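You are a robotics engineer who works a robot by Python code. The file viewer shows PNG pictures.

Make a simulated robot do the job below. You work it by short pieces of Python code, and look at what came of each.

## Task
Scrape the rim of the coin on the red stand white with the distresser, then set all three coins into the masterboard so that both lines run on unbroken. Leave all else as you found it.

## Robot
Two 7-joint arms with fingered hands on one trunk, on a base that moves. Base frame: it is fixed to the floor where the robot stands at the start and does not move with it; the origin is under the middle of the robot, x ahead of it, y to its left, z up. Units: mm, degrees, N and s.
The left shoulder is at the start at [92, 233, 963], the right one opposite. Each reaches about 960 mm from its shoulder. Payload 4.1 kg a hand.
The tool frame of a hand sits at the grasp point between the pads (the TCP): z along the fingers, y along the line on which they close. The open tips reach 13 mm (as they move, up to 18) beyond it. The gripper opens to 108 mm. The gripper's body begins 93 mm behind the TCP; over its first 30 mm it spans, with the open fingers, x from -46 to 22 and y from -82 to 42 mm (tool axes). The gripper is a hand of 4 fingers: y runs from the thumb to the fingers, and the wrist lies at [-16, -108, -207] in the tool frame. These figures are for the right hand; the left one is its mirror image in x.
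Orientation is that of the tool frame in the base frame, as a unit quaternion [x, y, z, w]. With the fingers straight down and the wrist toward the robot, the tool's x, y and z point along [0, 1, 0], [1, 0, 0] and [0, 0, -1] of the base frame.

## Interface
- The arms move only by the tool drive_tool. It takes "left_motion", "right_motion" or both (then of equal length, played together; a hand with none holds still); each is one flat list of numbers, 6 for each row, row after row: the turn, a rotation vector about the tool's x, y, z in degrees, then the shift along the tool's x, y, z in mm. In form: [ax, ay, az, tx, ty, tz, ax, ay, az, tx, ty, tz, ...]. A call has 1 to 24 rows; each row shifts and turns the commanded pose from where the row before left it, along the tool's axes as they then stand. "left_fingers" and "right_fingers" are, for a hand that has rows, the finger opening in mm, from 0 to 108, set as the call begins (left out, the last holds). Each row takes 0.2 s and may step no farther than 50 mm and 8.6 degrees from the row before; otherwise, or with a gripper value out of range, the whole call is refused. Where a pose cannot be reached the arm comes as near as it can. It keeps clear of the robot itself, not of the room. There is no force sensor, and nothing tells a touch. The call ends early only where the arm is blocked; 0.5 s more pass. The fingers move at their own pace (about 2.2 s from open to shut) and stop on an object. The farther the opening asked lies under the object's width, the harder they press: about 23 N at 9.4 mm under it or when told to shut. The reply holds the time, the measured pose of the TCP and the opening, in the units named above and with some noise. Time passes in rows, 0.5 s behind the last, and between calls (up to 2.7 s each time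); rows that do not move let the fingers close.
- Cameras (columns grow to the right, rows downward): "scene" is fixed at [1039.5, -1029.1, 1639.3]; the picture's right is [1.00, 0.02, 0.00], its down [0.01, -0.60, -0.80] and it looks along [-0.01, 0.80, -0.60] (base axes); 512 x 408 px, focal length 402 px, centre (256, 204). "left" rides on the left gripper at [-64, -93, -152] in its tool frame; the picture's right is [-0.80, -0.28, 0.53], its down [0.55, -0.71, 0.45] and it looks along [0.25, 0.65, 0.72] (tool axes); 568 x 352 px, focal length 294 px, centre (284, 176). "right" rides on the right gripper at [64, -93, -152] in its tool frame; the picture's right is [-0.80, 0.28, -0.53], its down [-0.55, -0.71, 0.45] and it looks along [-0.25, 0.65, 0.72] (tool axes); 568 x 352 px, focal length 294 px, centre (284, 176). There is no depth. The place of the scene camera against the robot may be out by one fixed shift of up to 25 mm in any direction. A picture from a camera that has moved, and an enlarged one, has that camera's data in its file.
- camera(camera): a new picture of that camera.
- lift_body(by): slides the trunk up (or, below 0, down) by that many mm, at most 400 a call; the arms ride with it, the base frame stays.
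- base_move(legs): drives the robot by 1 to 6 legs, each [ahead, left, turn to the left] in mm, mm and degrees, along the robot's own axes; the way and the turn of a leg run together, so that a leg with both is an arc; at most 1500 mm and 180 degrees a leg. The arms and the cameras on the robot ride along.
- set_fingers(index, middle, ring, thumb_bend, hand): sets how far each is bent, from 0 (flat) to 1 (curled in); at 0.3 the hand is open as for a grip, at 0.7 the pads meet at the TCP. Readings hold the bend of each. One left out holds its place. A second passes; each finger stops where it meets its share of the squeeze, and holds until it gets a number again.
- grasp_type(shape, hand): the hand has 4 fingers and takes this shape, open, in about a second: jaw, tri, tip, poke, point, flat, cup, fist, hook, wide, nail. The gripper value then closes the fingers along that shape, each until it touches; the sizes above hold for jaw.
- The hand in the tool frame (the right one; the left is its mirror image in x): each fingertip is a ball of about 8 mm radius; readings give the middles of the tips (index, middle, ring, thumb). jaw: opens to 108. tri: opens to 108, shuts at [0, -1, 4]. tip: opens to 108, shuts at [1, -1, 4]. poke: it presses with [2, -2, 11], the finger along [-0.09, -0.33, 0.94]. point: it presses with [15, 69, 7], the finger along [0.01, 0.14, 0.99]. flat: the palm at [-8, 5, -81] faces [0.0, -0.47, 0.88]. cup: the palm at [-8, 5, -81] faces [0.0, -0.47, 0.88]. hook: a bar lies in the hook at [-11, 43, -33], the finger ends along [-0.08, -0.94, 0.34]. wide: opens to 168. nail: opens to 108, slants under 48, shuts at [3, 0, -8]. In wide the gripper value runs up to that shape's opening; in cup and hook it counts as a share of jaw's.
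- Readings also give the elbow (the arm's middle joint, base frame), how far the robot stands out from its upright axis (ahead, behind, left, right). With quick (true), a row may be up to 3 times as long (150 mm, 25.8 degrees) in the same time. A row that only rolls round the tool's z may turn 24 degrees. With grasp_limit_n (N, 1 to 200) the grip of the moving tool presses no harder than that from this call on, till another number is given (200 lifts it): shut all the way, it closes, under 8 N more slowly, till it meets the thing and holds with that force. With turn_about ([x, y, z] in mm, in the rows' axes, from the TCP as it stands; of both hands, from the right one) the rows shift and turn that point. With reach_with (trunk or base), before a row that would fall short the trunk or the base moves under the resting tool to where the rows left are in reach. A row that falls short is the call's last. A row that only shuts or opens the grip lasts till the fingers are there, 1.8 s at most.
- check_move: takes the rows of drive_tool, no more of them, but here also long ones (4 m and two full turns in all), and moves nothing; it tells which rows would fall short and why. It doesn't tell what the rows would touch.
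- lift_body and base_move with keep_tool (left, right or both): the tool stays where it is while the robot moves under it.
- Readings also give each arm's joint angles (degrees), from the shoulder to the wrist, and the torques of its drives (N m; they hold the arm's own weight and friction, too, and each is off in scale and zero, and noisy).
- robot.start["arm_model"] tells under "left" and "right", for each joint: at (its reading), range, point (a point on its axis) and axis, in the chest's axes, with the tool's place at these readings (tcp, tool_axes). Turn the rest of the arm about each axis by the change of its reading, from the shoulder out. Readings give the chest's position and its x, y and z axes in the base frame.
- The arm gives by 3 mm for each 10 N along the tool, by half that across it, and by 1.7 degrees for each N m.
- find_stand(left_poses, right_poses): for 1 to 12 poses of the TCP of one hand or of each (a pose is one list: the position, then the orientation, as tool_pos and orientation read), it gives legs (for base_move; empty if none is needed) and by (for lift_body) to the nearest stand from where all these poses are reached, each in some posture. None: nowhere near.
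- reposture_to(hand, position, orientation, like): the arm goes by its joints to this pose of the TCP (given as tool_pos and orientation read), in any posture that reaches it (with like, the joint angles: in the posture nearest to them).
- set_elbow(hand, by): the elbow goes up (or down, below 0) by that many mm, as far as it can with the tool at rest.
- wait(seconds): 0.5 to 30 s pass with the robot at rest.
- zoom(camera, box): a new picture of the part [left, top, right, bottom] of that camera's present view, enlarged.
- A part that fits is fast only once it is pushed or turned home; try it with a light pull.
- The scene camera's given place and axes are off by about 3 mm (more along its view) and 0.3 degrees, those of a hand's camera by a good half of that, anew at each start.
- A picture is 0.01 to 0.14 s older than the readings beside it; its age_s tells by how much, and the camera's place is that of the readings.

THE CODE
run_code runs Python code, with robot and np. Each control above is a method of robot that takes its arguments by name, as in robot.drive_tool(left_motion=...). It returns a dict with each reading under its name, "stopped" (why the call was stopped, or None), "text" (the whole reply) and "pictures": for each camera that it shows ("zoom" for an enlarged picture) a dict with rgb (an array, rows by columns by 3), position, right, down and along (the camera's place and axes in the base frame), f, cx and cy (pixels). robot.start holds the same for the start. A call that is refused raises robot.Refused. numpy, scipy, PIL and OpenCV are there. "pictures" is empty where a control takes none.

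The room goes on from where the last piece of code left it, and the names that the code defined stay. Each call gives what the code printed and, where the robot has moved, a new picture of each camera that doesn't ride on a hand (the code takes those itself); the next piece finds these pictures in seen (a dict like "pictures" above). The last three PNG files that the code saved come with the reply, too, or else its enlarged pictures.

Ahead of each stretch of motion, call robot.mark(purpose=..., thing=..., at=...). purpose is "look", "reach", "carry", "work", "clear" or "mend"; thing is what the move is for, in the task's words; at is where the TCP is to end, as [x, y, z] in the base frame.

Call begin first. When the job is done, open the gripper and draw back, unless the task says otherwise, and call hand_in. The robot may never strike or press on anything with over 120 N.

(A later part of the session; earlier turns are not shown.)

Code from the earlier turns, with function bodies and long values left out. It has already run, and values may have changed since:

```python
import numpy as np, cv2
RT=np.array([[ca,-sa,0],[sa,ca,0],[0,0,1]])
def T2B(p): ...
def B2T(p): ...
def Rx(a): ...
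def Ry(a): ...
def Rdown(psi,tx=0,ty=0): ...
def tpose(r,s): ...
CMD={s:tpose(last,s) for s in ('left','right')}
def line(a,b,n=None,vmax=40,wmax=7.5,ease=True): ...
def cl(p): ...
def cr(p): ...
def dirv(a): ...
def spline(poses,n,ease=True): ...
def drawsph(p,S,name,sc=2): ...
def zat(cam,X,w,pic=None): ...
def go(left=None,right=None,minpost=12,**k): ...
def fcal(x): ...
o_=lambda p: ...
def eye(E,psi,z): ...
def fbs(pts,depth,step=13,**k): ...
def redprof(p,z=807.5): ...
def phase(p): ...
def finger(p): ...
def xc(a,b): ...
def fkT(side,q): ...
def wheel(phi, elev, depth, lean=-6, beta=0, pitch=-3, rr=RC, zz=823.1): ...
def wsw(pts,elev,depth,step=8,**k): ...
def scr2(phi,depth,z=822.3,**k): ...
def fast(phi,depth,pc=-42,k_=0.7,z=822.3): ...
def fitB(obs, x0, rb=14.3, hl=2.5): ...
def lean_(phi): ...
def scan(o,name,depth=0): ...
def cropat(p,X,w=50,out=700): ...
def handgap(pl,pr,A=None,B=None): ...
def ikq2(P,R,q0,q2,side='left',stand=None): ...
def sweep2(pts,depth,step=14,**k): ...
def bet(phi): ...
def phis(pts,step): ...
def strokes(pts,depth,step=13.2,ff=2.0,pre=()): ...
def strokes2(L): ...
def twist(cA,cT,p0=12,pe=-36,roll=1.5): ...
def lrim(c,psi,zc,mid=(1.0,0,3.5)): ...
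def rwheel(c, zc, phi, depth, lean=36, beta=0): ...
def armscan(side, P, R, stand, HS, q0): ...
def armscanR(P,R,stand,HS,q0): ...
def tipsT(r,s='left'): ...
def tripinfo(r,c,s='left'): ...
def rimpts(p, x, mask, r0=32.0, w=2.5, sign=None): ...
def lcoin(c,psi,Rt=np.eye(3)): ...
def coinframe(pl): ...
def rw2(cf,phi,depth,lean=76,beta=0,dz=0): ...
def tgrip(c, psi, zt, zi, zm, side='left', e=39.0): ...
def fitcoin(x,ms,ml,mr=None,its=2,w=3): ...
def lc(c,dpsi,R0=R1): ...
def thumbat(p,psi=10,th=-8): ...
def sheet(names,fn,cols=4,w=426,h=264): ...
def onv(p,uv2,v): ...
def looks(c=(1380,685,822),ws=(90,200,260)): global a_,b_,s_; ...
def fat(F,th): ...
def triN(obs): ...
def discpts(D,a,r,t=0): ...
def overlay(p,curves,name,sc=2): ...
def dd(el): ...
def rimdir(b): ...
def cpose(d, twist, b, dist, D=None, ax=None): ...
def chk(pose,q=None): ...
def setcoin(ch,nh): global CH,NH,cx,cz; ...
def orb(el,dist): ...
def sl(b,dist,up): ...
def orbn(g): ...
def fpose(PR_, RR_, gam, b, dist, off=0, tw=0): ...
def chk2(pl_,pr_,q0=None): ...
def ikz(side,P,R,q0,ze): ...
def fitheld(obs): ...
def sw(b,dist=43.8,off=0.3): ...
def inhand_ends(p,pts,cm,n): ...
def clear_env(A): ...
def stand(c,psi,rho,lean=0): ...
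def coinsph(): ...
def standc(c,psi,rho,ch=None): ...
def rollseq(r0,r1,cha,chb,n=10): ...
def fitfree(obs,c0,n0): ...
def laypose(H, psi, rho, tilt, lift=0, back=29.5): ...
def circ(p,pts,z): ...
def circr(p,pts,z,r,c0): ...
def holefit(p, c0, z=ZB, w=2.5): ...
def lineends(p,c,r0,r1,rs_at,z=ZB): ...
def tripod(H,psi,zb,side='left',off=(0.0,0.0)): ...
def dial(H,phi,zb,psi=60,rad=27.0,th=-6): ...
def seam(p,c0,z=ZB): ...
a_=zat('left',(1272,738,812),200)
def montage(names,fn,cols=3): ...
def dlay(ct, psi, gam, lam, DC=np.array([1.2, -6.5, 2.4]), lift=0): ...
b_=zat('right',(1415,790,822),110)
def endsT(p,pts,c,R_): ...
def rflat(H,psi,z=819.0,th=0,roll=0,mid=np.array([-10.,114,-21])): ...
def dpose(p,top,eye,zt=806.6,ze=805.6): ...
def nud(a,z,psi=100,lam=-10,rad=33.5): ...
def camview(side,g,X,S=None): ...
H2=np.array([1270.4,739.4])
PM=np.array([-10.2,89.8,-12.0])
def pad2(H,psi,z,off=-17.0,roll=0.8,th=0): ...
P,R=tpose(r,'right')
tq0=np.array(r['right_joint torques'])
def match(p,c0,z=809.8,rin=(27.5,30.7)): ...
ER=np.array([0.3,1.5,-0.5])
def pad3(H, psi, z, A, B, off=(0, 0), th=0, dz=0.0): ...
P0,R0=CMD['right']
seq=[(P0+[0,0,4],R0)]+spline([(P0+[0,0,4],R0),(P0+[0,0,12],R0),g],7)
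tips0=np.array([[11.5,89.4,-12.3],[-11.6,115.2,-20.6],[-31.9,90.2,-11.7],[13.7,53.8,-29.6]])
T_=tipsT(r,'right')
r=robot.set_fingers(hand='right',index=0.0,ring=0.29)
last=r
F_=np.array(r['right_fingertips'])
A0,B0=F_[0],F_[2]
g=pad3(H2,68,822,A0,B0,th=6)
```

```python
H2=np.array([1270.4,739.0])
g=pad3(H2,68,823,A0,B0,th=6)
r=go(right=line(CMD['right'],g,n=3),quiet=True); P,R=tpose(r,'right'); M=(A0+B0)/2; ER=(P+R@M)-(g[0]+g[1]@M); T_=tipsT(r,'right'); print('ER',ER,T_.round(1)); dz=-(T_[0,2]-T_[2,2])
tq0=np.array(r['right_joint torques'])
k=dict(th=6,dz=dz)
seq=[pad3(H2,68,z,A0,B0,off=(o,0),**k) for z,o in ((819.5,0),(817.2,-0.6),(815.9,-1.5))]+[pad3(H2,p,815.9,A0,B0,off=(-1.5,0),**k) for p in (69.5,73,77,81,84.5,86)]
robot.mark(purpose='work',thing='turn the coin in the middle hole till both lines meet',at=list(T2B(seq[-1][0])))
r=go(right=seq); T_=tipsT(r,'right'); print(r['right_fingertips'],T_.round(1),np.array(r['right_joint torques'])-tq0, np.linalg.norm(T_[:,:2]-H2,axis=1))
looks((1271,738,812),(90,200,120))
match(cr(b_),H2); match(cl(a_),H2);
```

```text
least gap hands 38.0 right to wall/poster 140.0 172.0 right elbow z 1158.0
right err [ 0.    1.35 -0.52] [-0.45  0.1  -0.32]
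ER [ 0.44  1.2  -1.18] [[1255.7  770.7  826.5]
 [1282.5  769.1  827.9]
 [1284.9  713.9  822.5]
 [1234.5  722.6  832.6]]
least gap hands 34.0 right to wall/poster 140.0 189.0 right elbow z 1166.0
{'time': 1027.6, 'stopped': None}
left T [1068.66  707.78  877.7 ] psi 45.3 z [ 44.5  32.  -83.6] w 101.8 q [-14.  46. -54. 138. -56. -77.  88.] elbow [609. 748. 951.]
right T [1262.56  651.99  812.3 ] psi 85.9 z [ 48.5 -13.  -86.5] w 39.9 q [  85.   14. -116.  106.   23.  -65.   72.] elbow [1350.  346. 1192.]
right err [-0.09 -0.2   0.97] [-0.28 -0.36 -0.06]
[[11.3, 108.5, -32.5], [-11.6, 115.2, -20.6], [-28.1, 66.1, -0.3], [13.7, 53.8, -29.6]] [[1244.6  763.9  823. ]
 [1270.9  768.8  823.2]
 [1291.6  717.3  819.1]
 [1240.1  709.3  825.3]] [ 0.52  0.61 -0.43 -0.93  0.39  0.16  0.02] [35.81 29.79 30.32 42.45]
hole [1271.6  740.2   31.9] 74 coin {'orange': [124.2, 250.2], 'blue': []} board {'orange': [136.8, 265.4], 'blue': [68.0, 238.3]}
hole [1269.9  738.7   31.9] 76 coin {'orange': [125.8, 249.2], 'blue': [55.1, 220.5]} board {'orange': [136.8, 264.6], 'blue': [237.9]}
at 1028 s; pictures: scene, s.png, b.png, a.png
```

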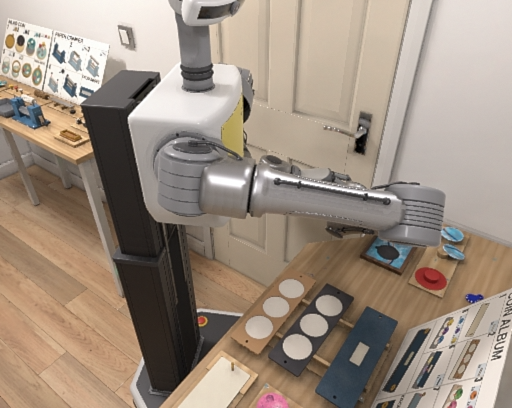

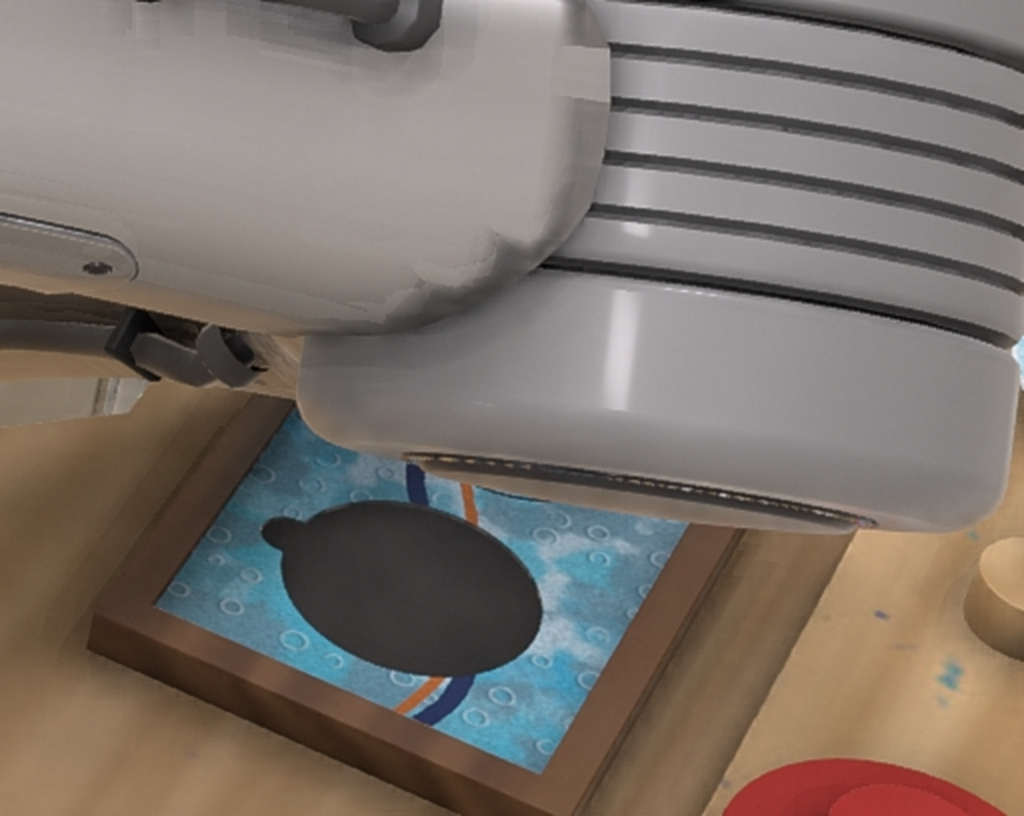

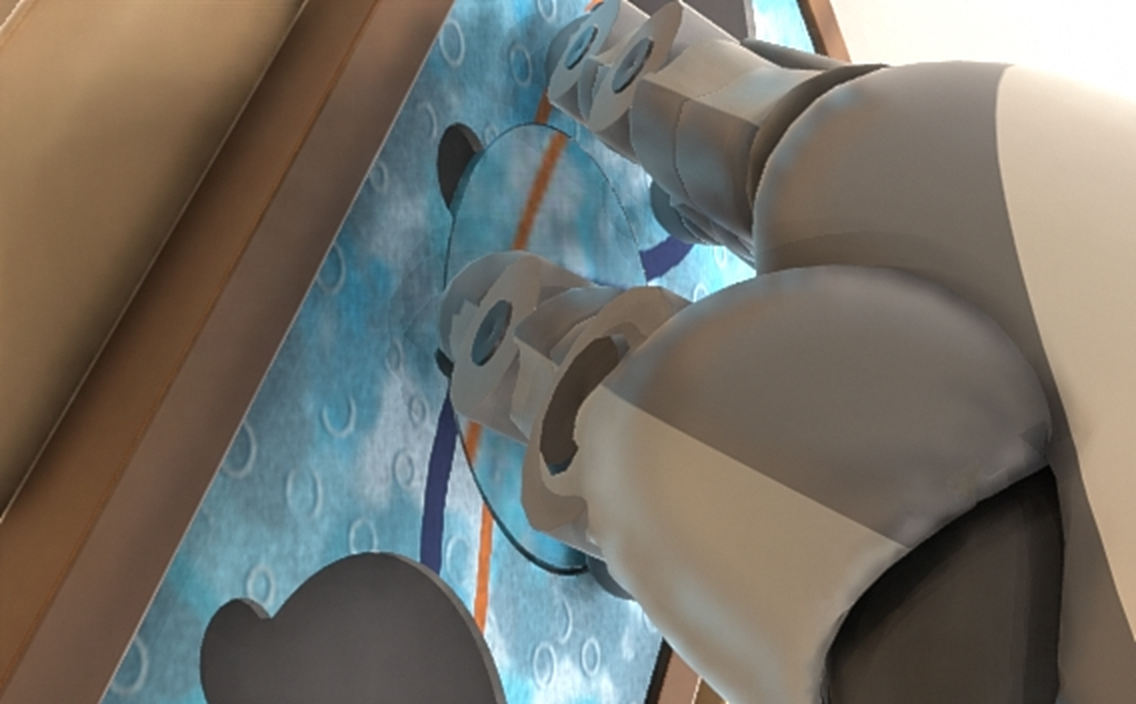

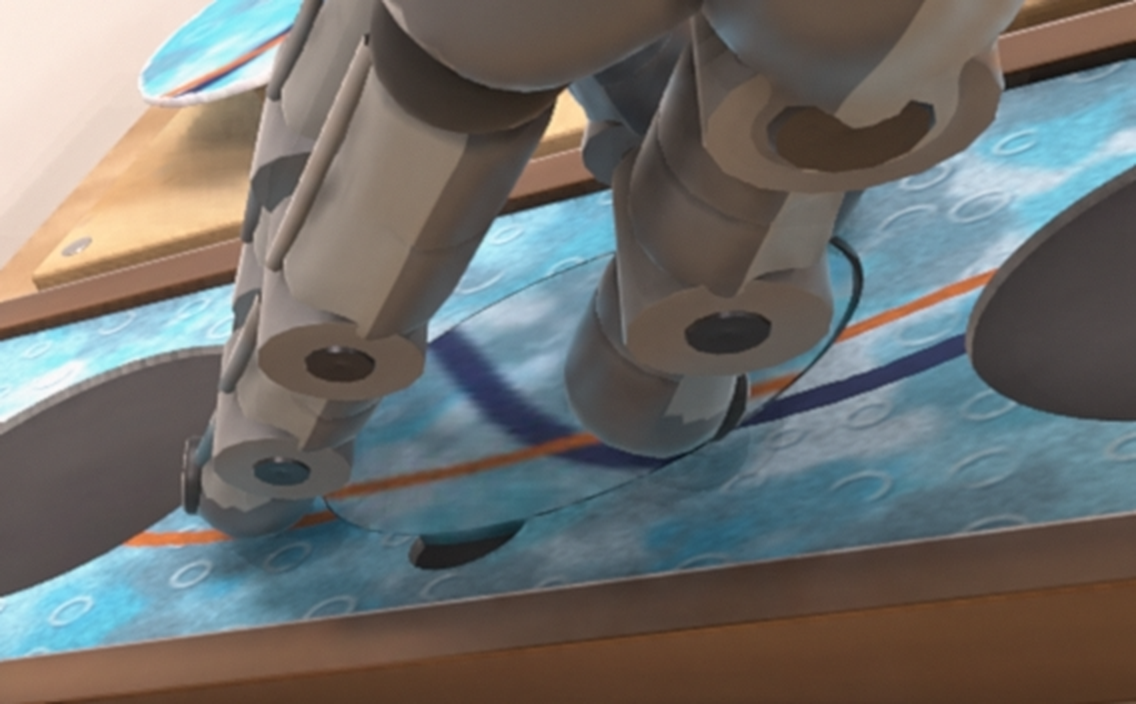

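```python
A1=np.array([11.7,98,-19.6]); B1=np.array([-27.8,63,-0.3]); P0,R0=CMD['right']
r=go(right=[(P0+[0,0,4],R0),(P0+[0,0,10],R0)],quiet=True)
r=robot.set_fingers(hand='right',index=0.045,ring=0.305); last=r; print(r['right_fingertips'])
g=pad3(H2,72,824,A1,B1,th=5,dz=-2)
r=go(right=line(CMD['right'],g,n=5),quiet=True); F_=np.array(r['right_fingertips']); print(F_,r['right_bend'],np.linalg.norm(F_[0]-F_[2])); T_=tipsT(r,'right'); print(T_.round(1))
looks((1271,738,812),(90,200,120))
match(cr(b_),H2); match(cl(a_),H2);
```

```text
least gap hands 87.0 right to wall/poster 140.0 192.0 right elbow z 1192.0
right err [-0.58  1.76  0.07] [-0.53 -0.31 -0.12]
[[12.3, 98.5, -22.0], [-11.6, 115.2, -20.6], [-28.0, 62.9, 0.2], [13.7, 53.8, -29.6]]
least gap hands 50.0 right to wall/poster 136.0 190.0 right elbow z 1176.0
right err [ 0.42  0.1  -0.44] [-0.48 -0.03 -0.19]
[[ 12.6  99.4 -21.6]
 [-11.6 115.2 -20.6]
 [-28.   62.9   0.2]
 [ 13.7  53.8 -29.6]] [0.04, 0.0, 0.3, 0.31] 58.78647803704523
[[1254.1  763.3  824.2]
 [1280.6  772.1  831.9]
 [1286.4  714.1  825. ]
 [1236.   722.1  835.3]]
hole [1269.6  737.8   31.8] 79 coin {'orange': [124.1, 250.0], 'blue': [222.8]} board {'orange': [136.8, 264.3], 'blue': [67.8, 237.6]}
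hole [1269.8  738.7   31.8] 83 coin {'orange': [124.3, 250.5], 'blue': [222.9]} board {'orange': [136.9, 265.0], 'blue': [70.5, 238.1]}
at 1031 s; pictures: scene, s.png, b.png, a.png
```

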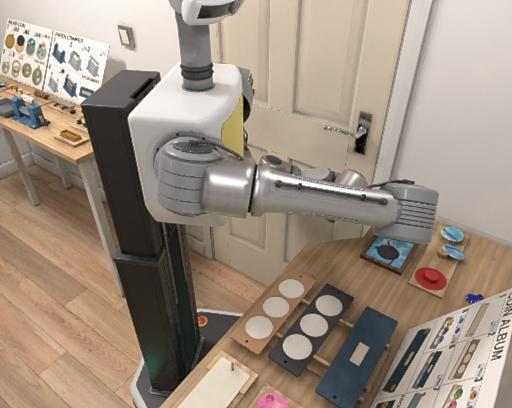

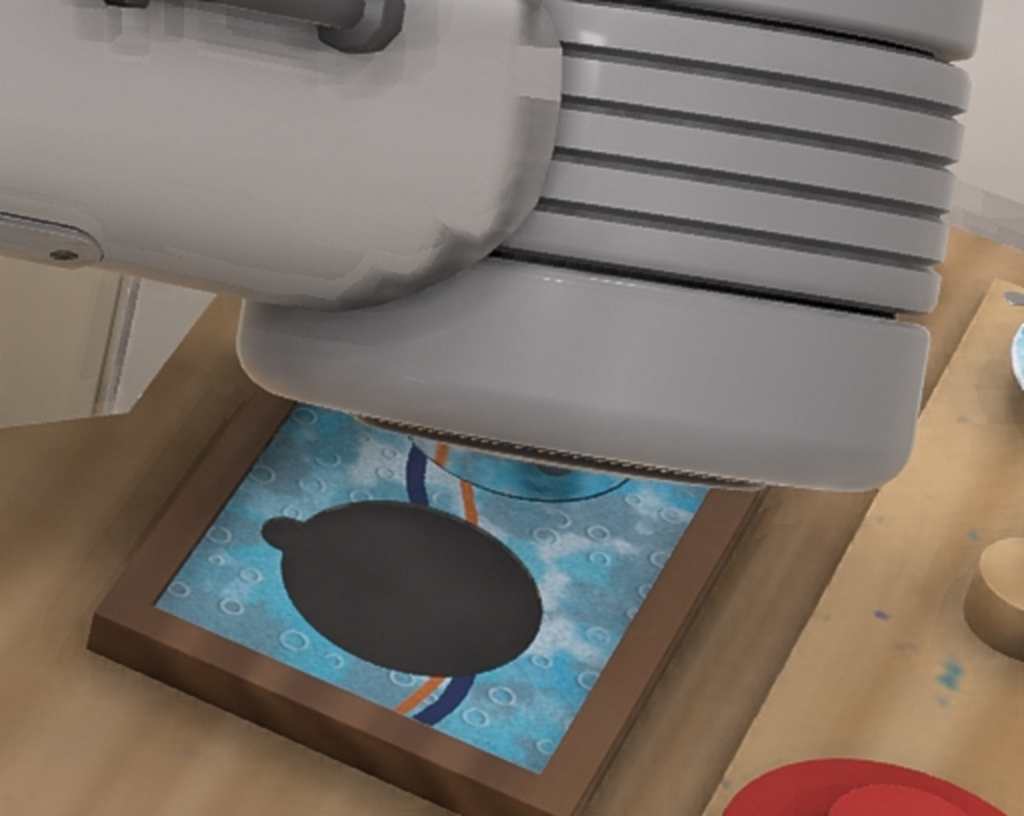

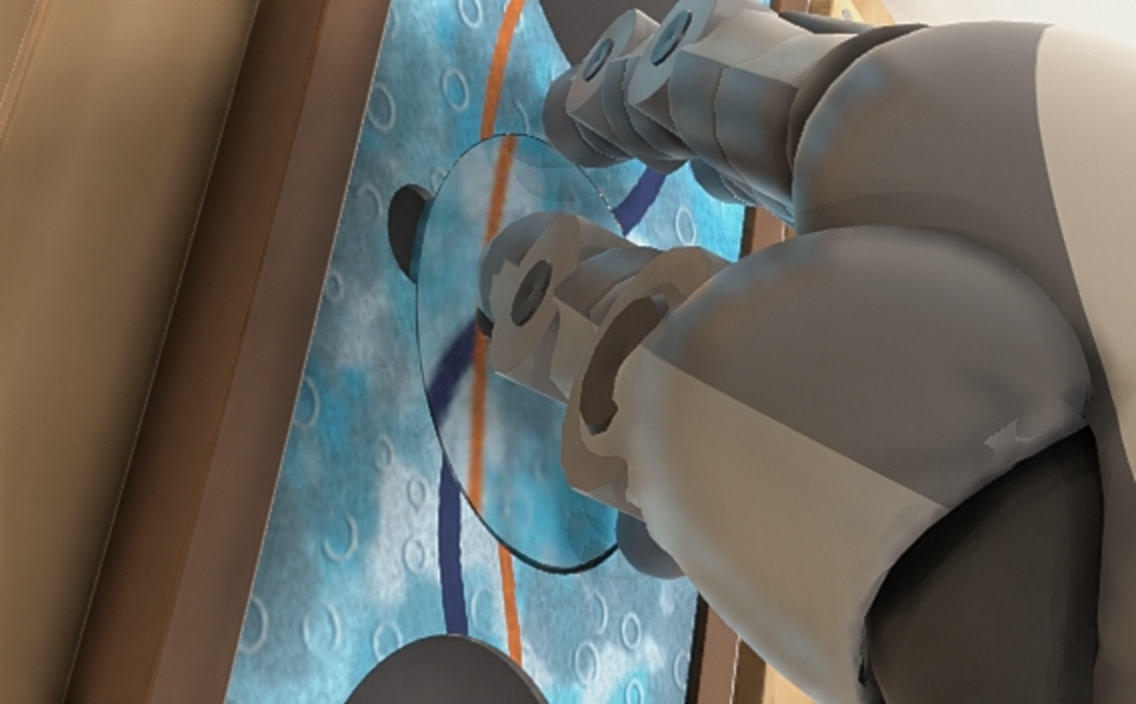

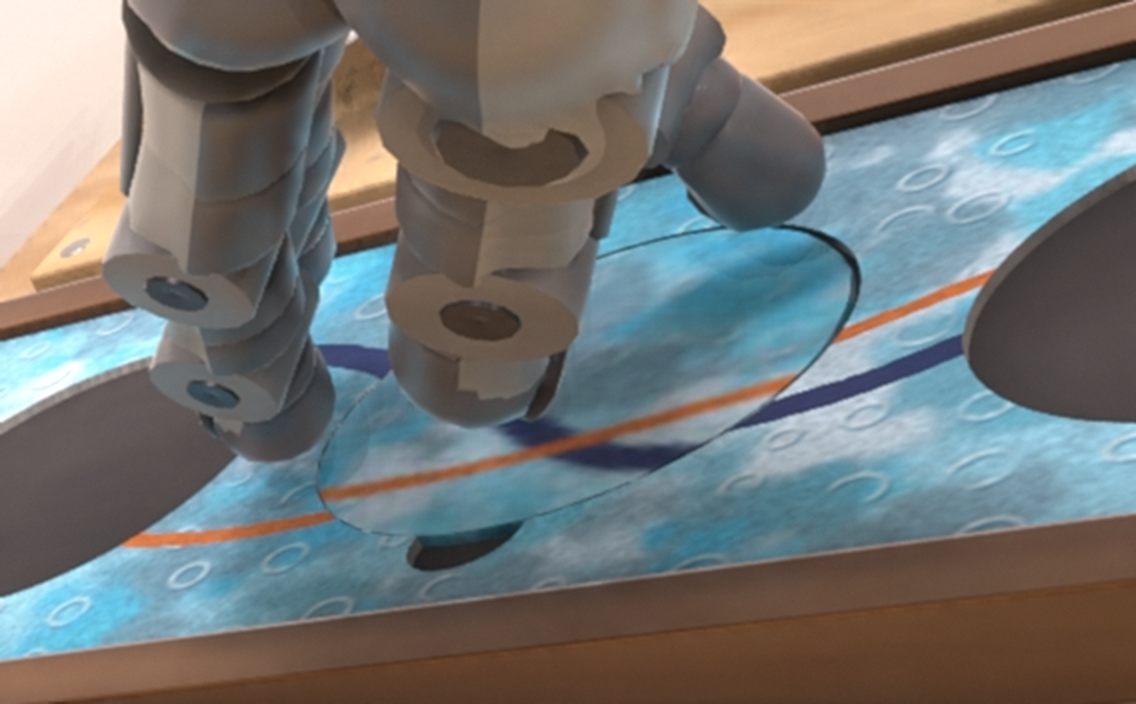

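```python
A0,B0=F_[0],F_[2]; M=(A0+B0)/2; P,R=tpose(last,'right'); g=CMD['right']; ER=(P+R@M)-(g[0]+g[1]@M); dze=((R-g[1])@(A0-B0))[2]; print(ER,dze)
H2=np.array([1270.2,738.8]); tq0=np.array(last['right_joint torques'])
k=dict(th=5,dz=-1.7-dze)
seq=[pad3(H2,72,z,A0,B0,off=(o,0),**k) for z,o in ((820.5,-0.3),(818,-0.6),(816.4,-1.0))]+[pad3(H2,p,816.4,A0,B0,off=(-1.0,0),**k) for p in (73,75.5,79,82.5,85.5,87)]
robot.mark(purpose='work',thing='turn the coin in the middle hole till both lines meet',at=list(T2B(seq[-1][0])))
r=go(right=seq); T_=tipsT(r,'right'); print(r['right_fingertips'],T_.round(1),np.array(r['right_joint torques'])-tq0, np.linalg.norm(T_[:,:2]-H2,axis=1))
looks((1271,738,812),(90,200,120))
match(cr(b_),H2); match(cl(a_),H2);
```

```text
[ 0.67  0.05 -1.07] -0.4263664094760421
least gap hands 51.0 right to wall/poster 136.0 185.0 right elbow z 1172.0
{'time': 1032.9, 'stopped': None}
left T [1068.58  707.72  877.8 ] psi 45.3 z [ 44.5  32.  -83.6] w 101.8 q [-14.  46. -55. 138. -57. -77.  88.] elbow [614. 751. 950.]
right T [1264.43  657.04  812.1 ] psi 86.6 z [ 43.2 -10.4 -89.6] w 31.3 q [  84.   16. -115.  106.   22.  -61.   73.] elbow [1354.  335. 1190.]
right err [1.5  1.03 0.49] [-0.01 -0.06 -0.41]
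[[11.2, 98.9, -20.3], [-11.6, 115.2, -20.6], [-25.5, 63.9, -1.4], [13.7, 53.8, -29.6]] [[1251.4  757.7  816.8]
 [1272.8  773.6  825.6]
 [1290.6  720.3  818.9]
 [1242.5  713.8  828. ]] [-1.11  1.53 -1.65  0.47  0.94  0.19  0.  ] [26.61 34.86 27.49 37.28]
hole [1269.8  739.9   31.9] 71 coin {'orange': [251.0], 'blue': [220.7]} board {'orange': [264.1], 'blue': [71.3, 236.9]}
hole [1269.9  738.9   31.8] 65 coin {'orange': [251.3], 'blue': [54.9, 224.1]} board {'orange': [264.3], 'blue': [237.3]}
at 1033 s; pictures: scene, s.png, b.png, a.png
```

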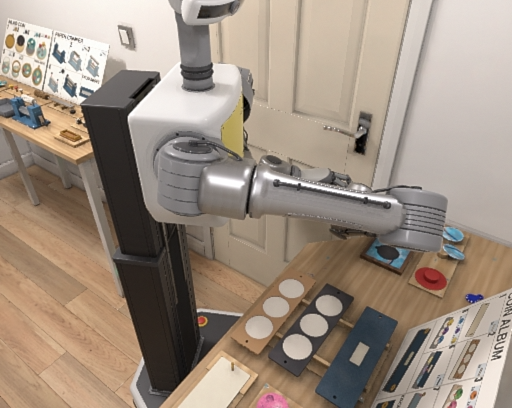

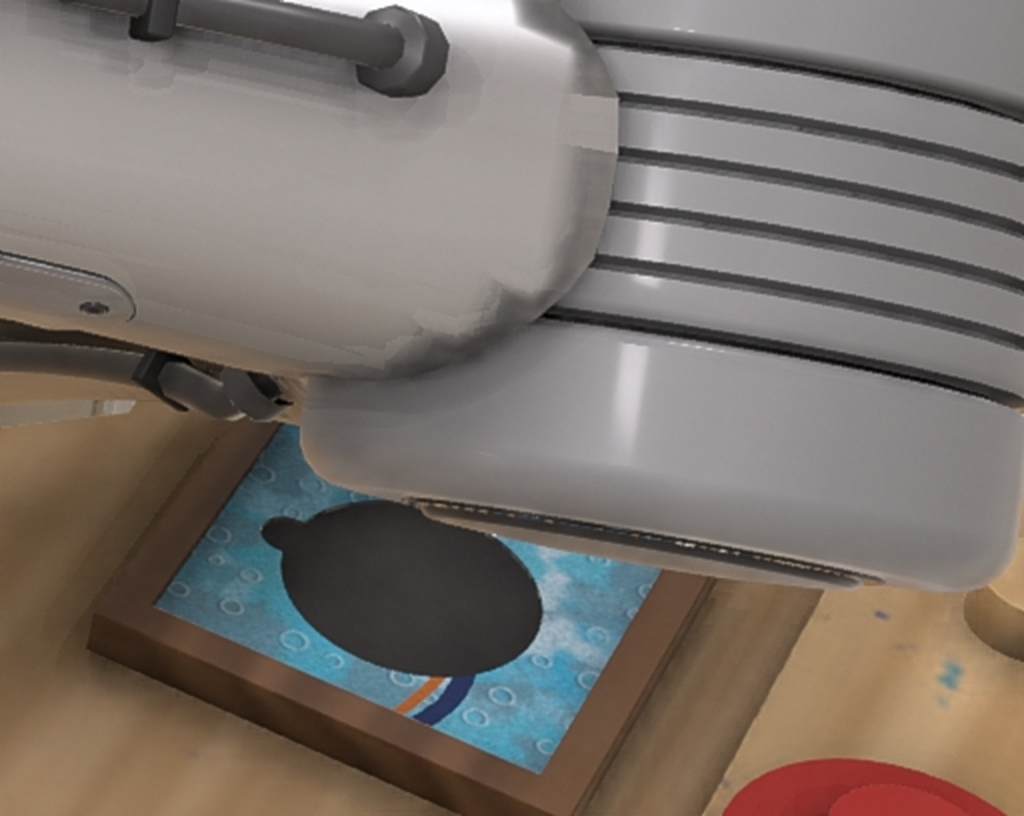

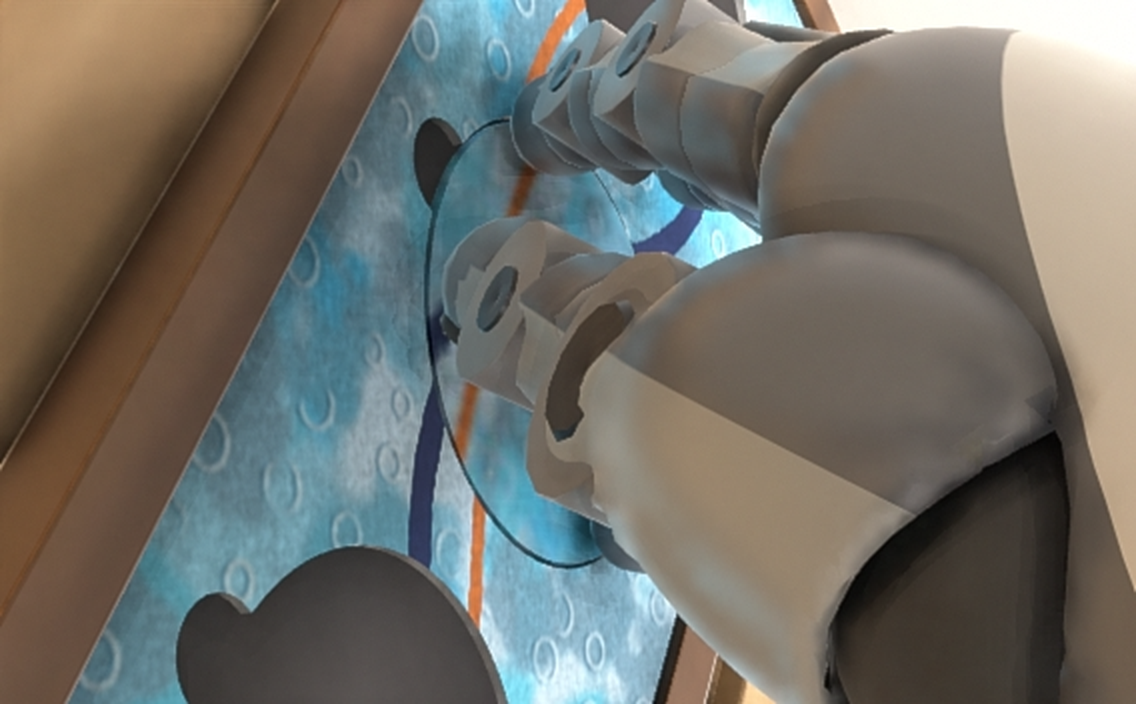

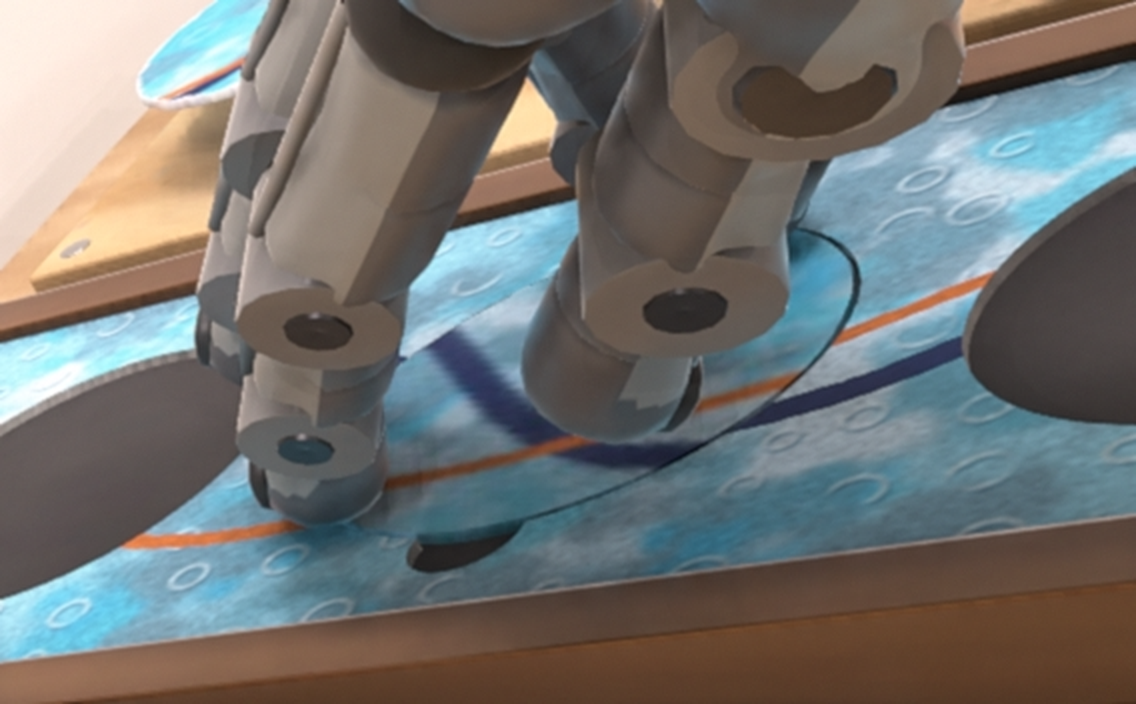

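```python
T_=tipsT(last,'right')
z1=zat('left',T_[0]-[0,0,4],50); drawsph(cl(z1),np.c_[T_,[8]*4],'a.png')
z2=zat('right',T_[0]-[0,0,4],70); drawsph(cr(z2),np.c_[T_,[8]*4],'b.png')
print(last['right_bend'])
r=robot.wait(seconds=0.5) if False else None
```

```text
[0.04, 0.0, 0.29, 0.31]
at 1033 s; pictures: a.png, b.png
```

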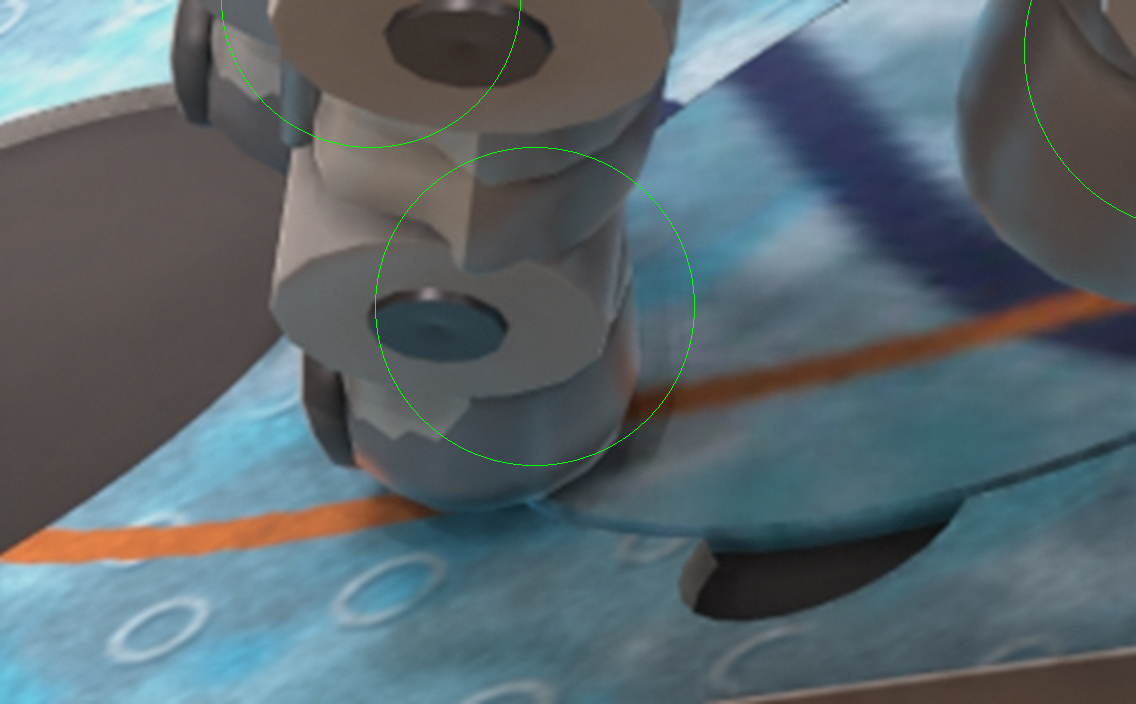

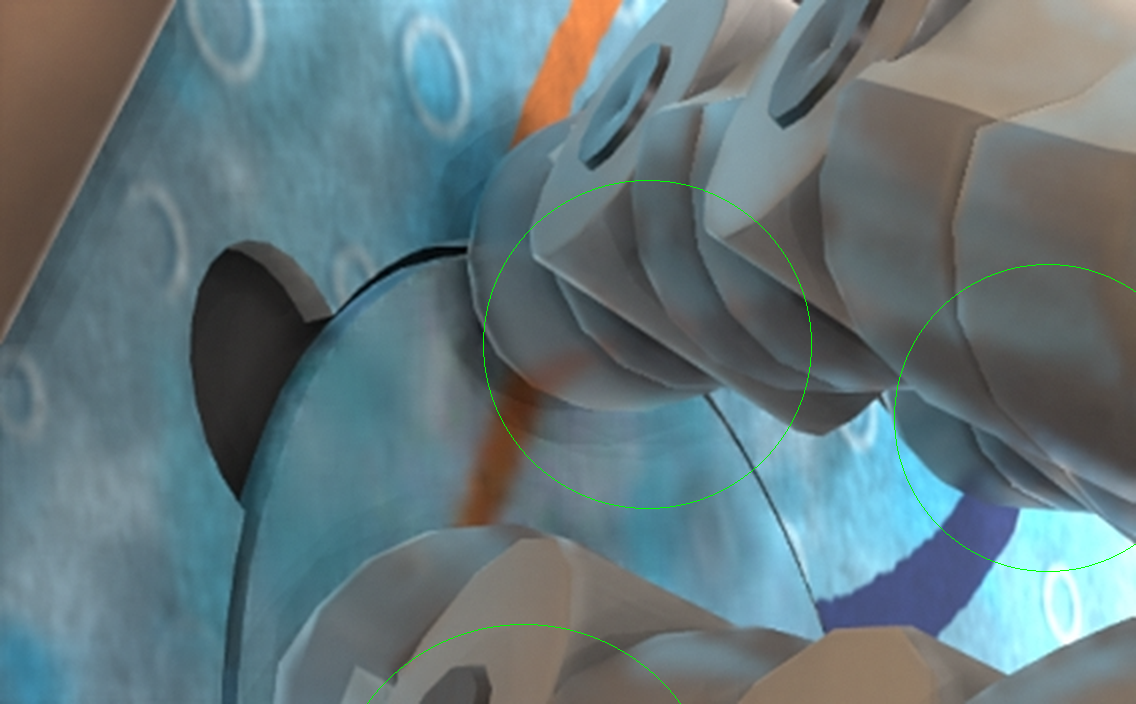

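```python
rr=robot.camera(camera='right'); print([k for k in rr.keys()])
X,e=triN([(cl(z1),(492,362)),(cr(z2),(620,258))]); print(X.round(1),e,np.linalg.norm(X[:2]-H2))
def campose(p,side='right'):
    m=-1 if side=='left' else 1
    Rc=np.c_[[-0.80,0.28*m,-0.53*m],[-0.55*m,-0.71,0.45],[-0.25*m,0.65,0.72]]; U,_,Vt=np.linalg.svd(Rc); Rc=U@Vt
    Rb=np.c_[p['right'],p['down'],p['along']]; R=RT.T@Rb@Rc.T; return B2T(p['position'])-R@np.array([64*m,-93,-152.]),R
for p in (b_,z2,rr['pictures']['right']):
    P,R=campose(p); print(P.round(1),(P+R@np.array(last['right_fingertips'][0])).round(1))
if 'right_fingertips' in rr: print(rr['right_fingertips'],tipsT(rr,'right').round(1))
```

```text
['stopped', 'text', 'taken', 'pictures']
[1246.5  757.9  817.2] [np.float64(0.4), np.float64(0.4)] 30.46718016690252
[1262.6  658.6  810.9] [1249.2  759.2  815.6]
[1262.6  658.6  810.9] [1249.2  759.2  815.6]
[1262.6  658.6  810.9] [1249.2  759.2  815.6]
at 1033 s; pictures: none, as the robot has not moved
```

```python
Hc=H2-2.3*dirv(140)[:2]
k=dict(th=5,dz=-1.7-dze-3.6)
seq=[pad3(Hc,87,815.2,A0,B0,off=(-1.0,0),**k)]*2+[pad3(H2-2.3*dirv(p+53)[:2],p,815.2,A0,B0,off=(-1.0,0),**k) for p in (88.5,91,94,97,99.5,101,101)]
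r=go(right=seq); T_=tipsT(r,'right'); print(r['right_fingertips'],T_.round(1),np.array(r['right_joint torques'])-tq0, np.linalg.norm(T_[:,:2]-H2,axis=1))
looks((1271,738,812),(90,200,120))
match(cr(b_),H2); match(cl(a_),H2);
```

```text
least gap hands 89.0 right to wall/poster 138.0 186.0 right elbow z 1187.0
{'time': 1035.2, 'stopped': None}
left T [1068.55  707.94  877.6 ] psi 45.3 z [ 44.5  32.  -83.6] w 101.8 q [-14.  46. -55. 139. -56. -78.  88.] elbow [616. 752. 952.]
right T [1285.99  658.15  811.5 ] psi 101.0 z [ 51.1   2.  -85.9] w 35.5 q [  86.   20. -119.  105.   13.  -50.   65.] elbow [1368.  318. 1199.]
right err [-0.22  2.1   1.23] [-0.18 -0.03 -0.04]
[[11.7, 104.4, -26.1], [-11.6, 115.2, -20.6], [-30.7, 62.7, 0.9], [13.7, 53.8, -29.6]] [[1243.1  757.3  818.6]
 [1263.4  772.8  824.6]
 [1300.3  725.9  820.5]
 [1249.2  707.3  825.2]] [ 1.21  1.51 -0.55 -0.24  0.87  0.04 -0.04] [32.81 34.68 32.78 37.86]
hole [1269.1  738.5   31.8] 68 coin {'orange': [], 'blue': [222.5]} board {'orange': [264.2], 'blue': [237.0]}
hole [1269.8  738.8   31.8] 52 coin {'orange': [], 'blue': [224.4]} board {'orange': [264.5], 'blue': [237.5]}
at 1035 s; pictures: scene, s.png, b.png, a.png
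```

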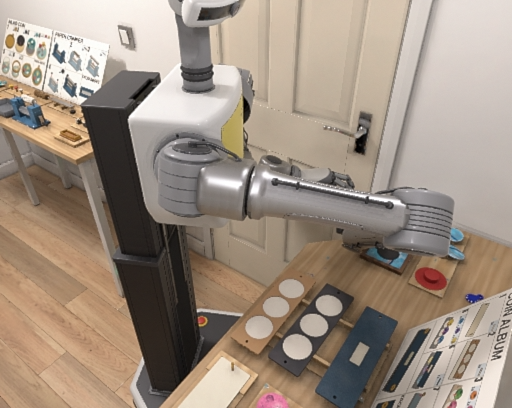

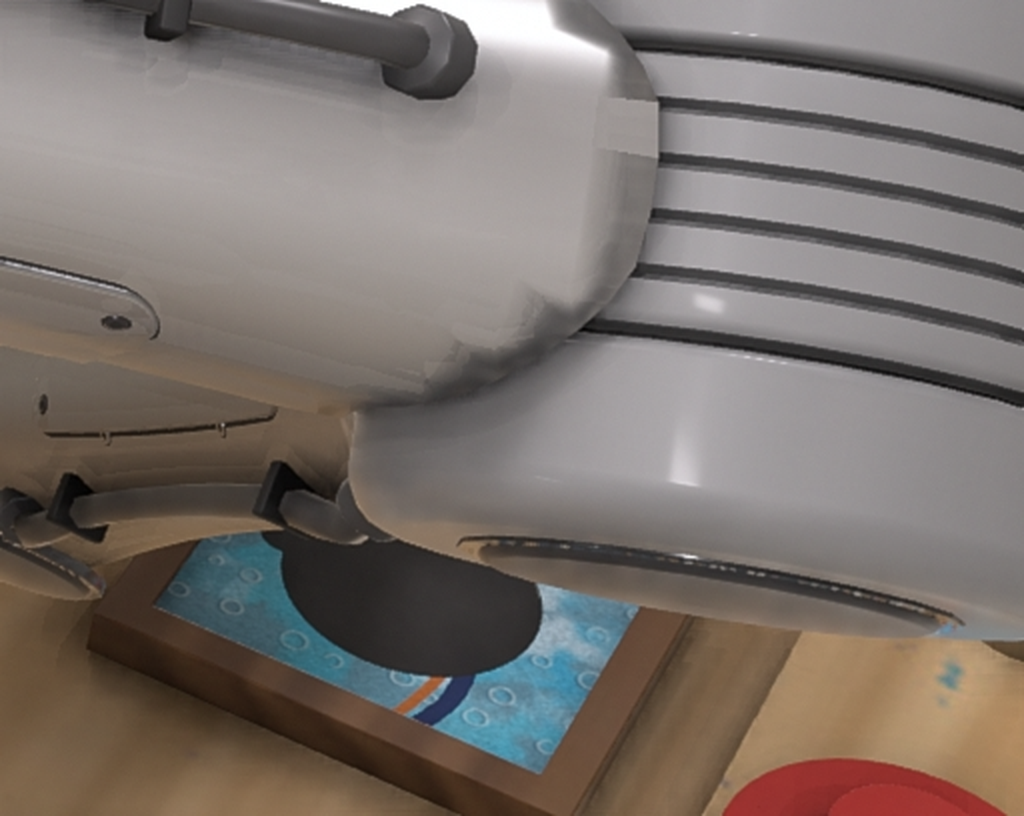

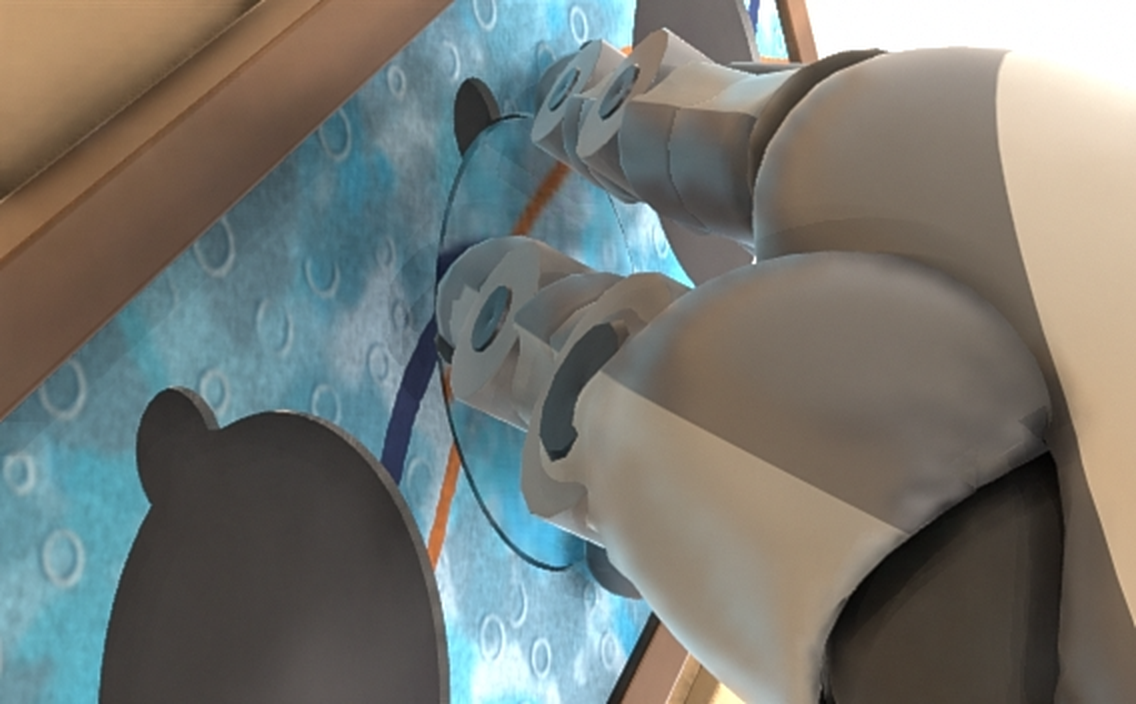

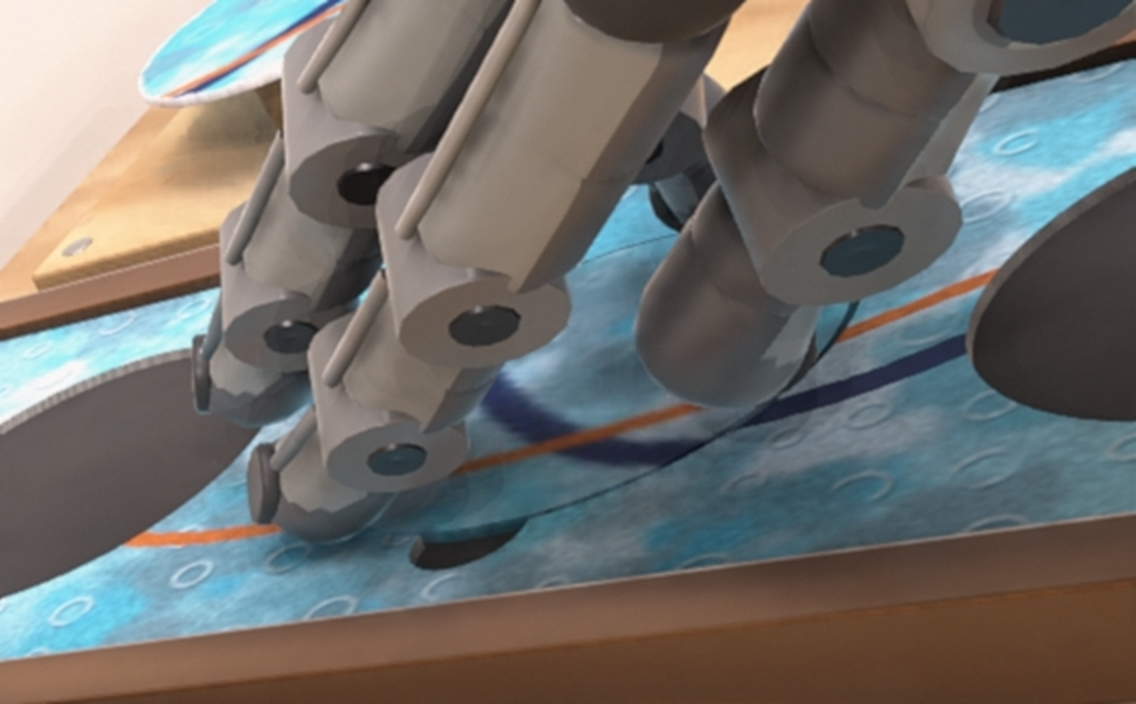

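```python
P0,R0=CMD['right']; ER=np.array([0.3,1.0,-0.5]); H2=np.array([1270.0,738.8])
g=pad2(H2,70,829,off=-20)
seq=[(P0+[0,0,5],R0)]+spline([(P0+[0,0,5],R0),(P0+[0,0,16],R0),(g[0]+[0,0,8],g[1])],9)
F_=np.array(last['right_fingertips']); print([(p[0]+F_@p[1].T)[:,2].min().round(1) for p in seq])
r=go(right=seq,quiet=True)
r=robot.set_fingers(hand='right',index=0.12,ring=0.12); last=r; print(r['right_fingertips'])
g=pad2(H2,70,823,off=-20); r=go(right=line(CMD['right'],g,n=3)+[g],quiet=True)
F_=np.array(r['right_fingertips']); print(F_); T_=tipsT(r,'right'); print(T_.round(1),np.linalg.norm(T_[:,:2]-H2,axis=1))
looks((1271,738,812),(90,200,120))
match(cr(b_),H2); match(cl(a_),H2); P,R=campose(b_); print((P+F_@R.T).round(1))
```

```text
[np.float64(822.7), np.float64(834.4), np.float64(835.4), np.float64(834.9), np.float64(833.9), np.float64(832.4), np.float64(830.4), np.float64(828.2), np.float64(826.0), np.float64(824.3)]
least gap hands 105.0 right to wall/poster 138.0 134.0 right elbow z 1149.0
right err [-1.66  2.8  -0.94] [-0.23 -0.17 -0.27]
[[11.4, 90.1, -11.3], [-11.6, 115.2, -20.6], [-32.2, 90.5, -12.4], [13.7, 53.8, -29.6]]
least gap hands 103.0 right to wall/poster 166.0 127.0 right elbow z 1136.0
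right err [-0.27  2.9  -1.04] [-0.32 -0.41 -0.17]
[[ 11.4  89.1 -11.9]
 [-11.6 115.2 -20.6]
 [-32.2  90.5 -12.4]
 [ 13.7  53.8 -29.6]]
[[1242.2  728.6  822.3]
 [1272.9  745.2  830.8]
 [1283.6  714.9  822.6]
 [1228.   696.3  840.1]] [29.57  7.03 27.49 59.74]
hole [1271.2  739.7   31.9] 55 coin {'orange': [123.3], 'blue': []} board {'orange': [136.8], 'blue': []}
hole [1270.2  738.6   31.8] 75 coin {'orange': [123.6, 250.9], 'blue': [223.5]} board {'orange': [137.3, 264.6], 'blue': [68.3, 237.6]}
[[1242.1  728.6  822.4]
 [1272.7  745.3  830.9]
 [1283.6  715.   822.7]
 [1228.   696.2  840.2]]
at 1040 s; pictures: scene, s.png, b.png, a.png
```

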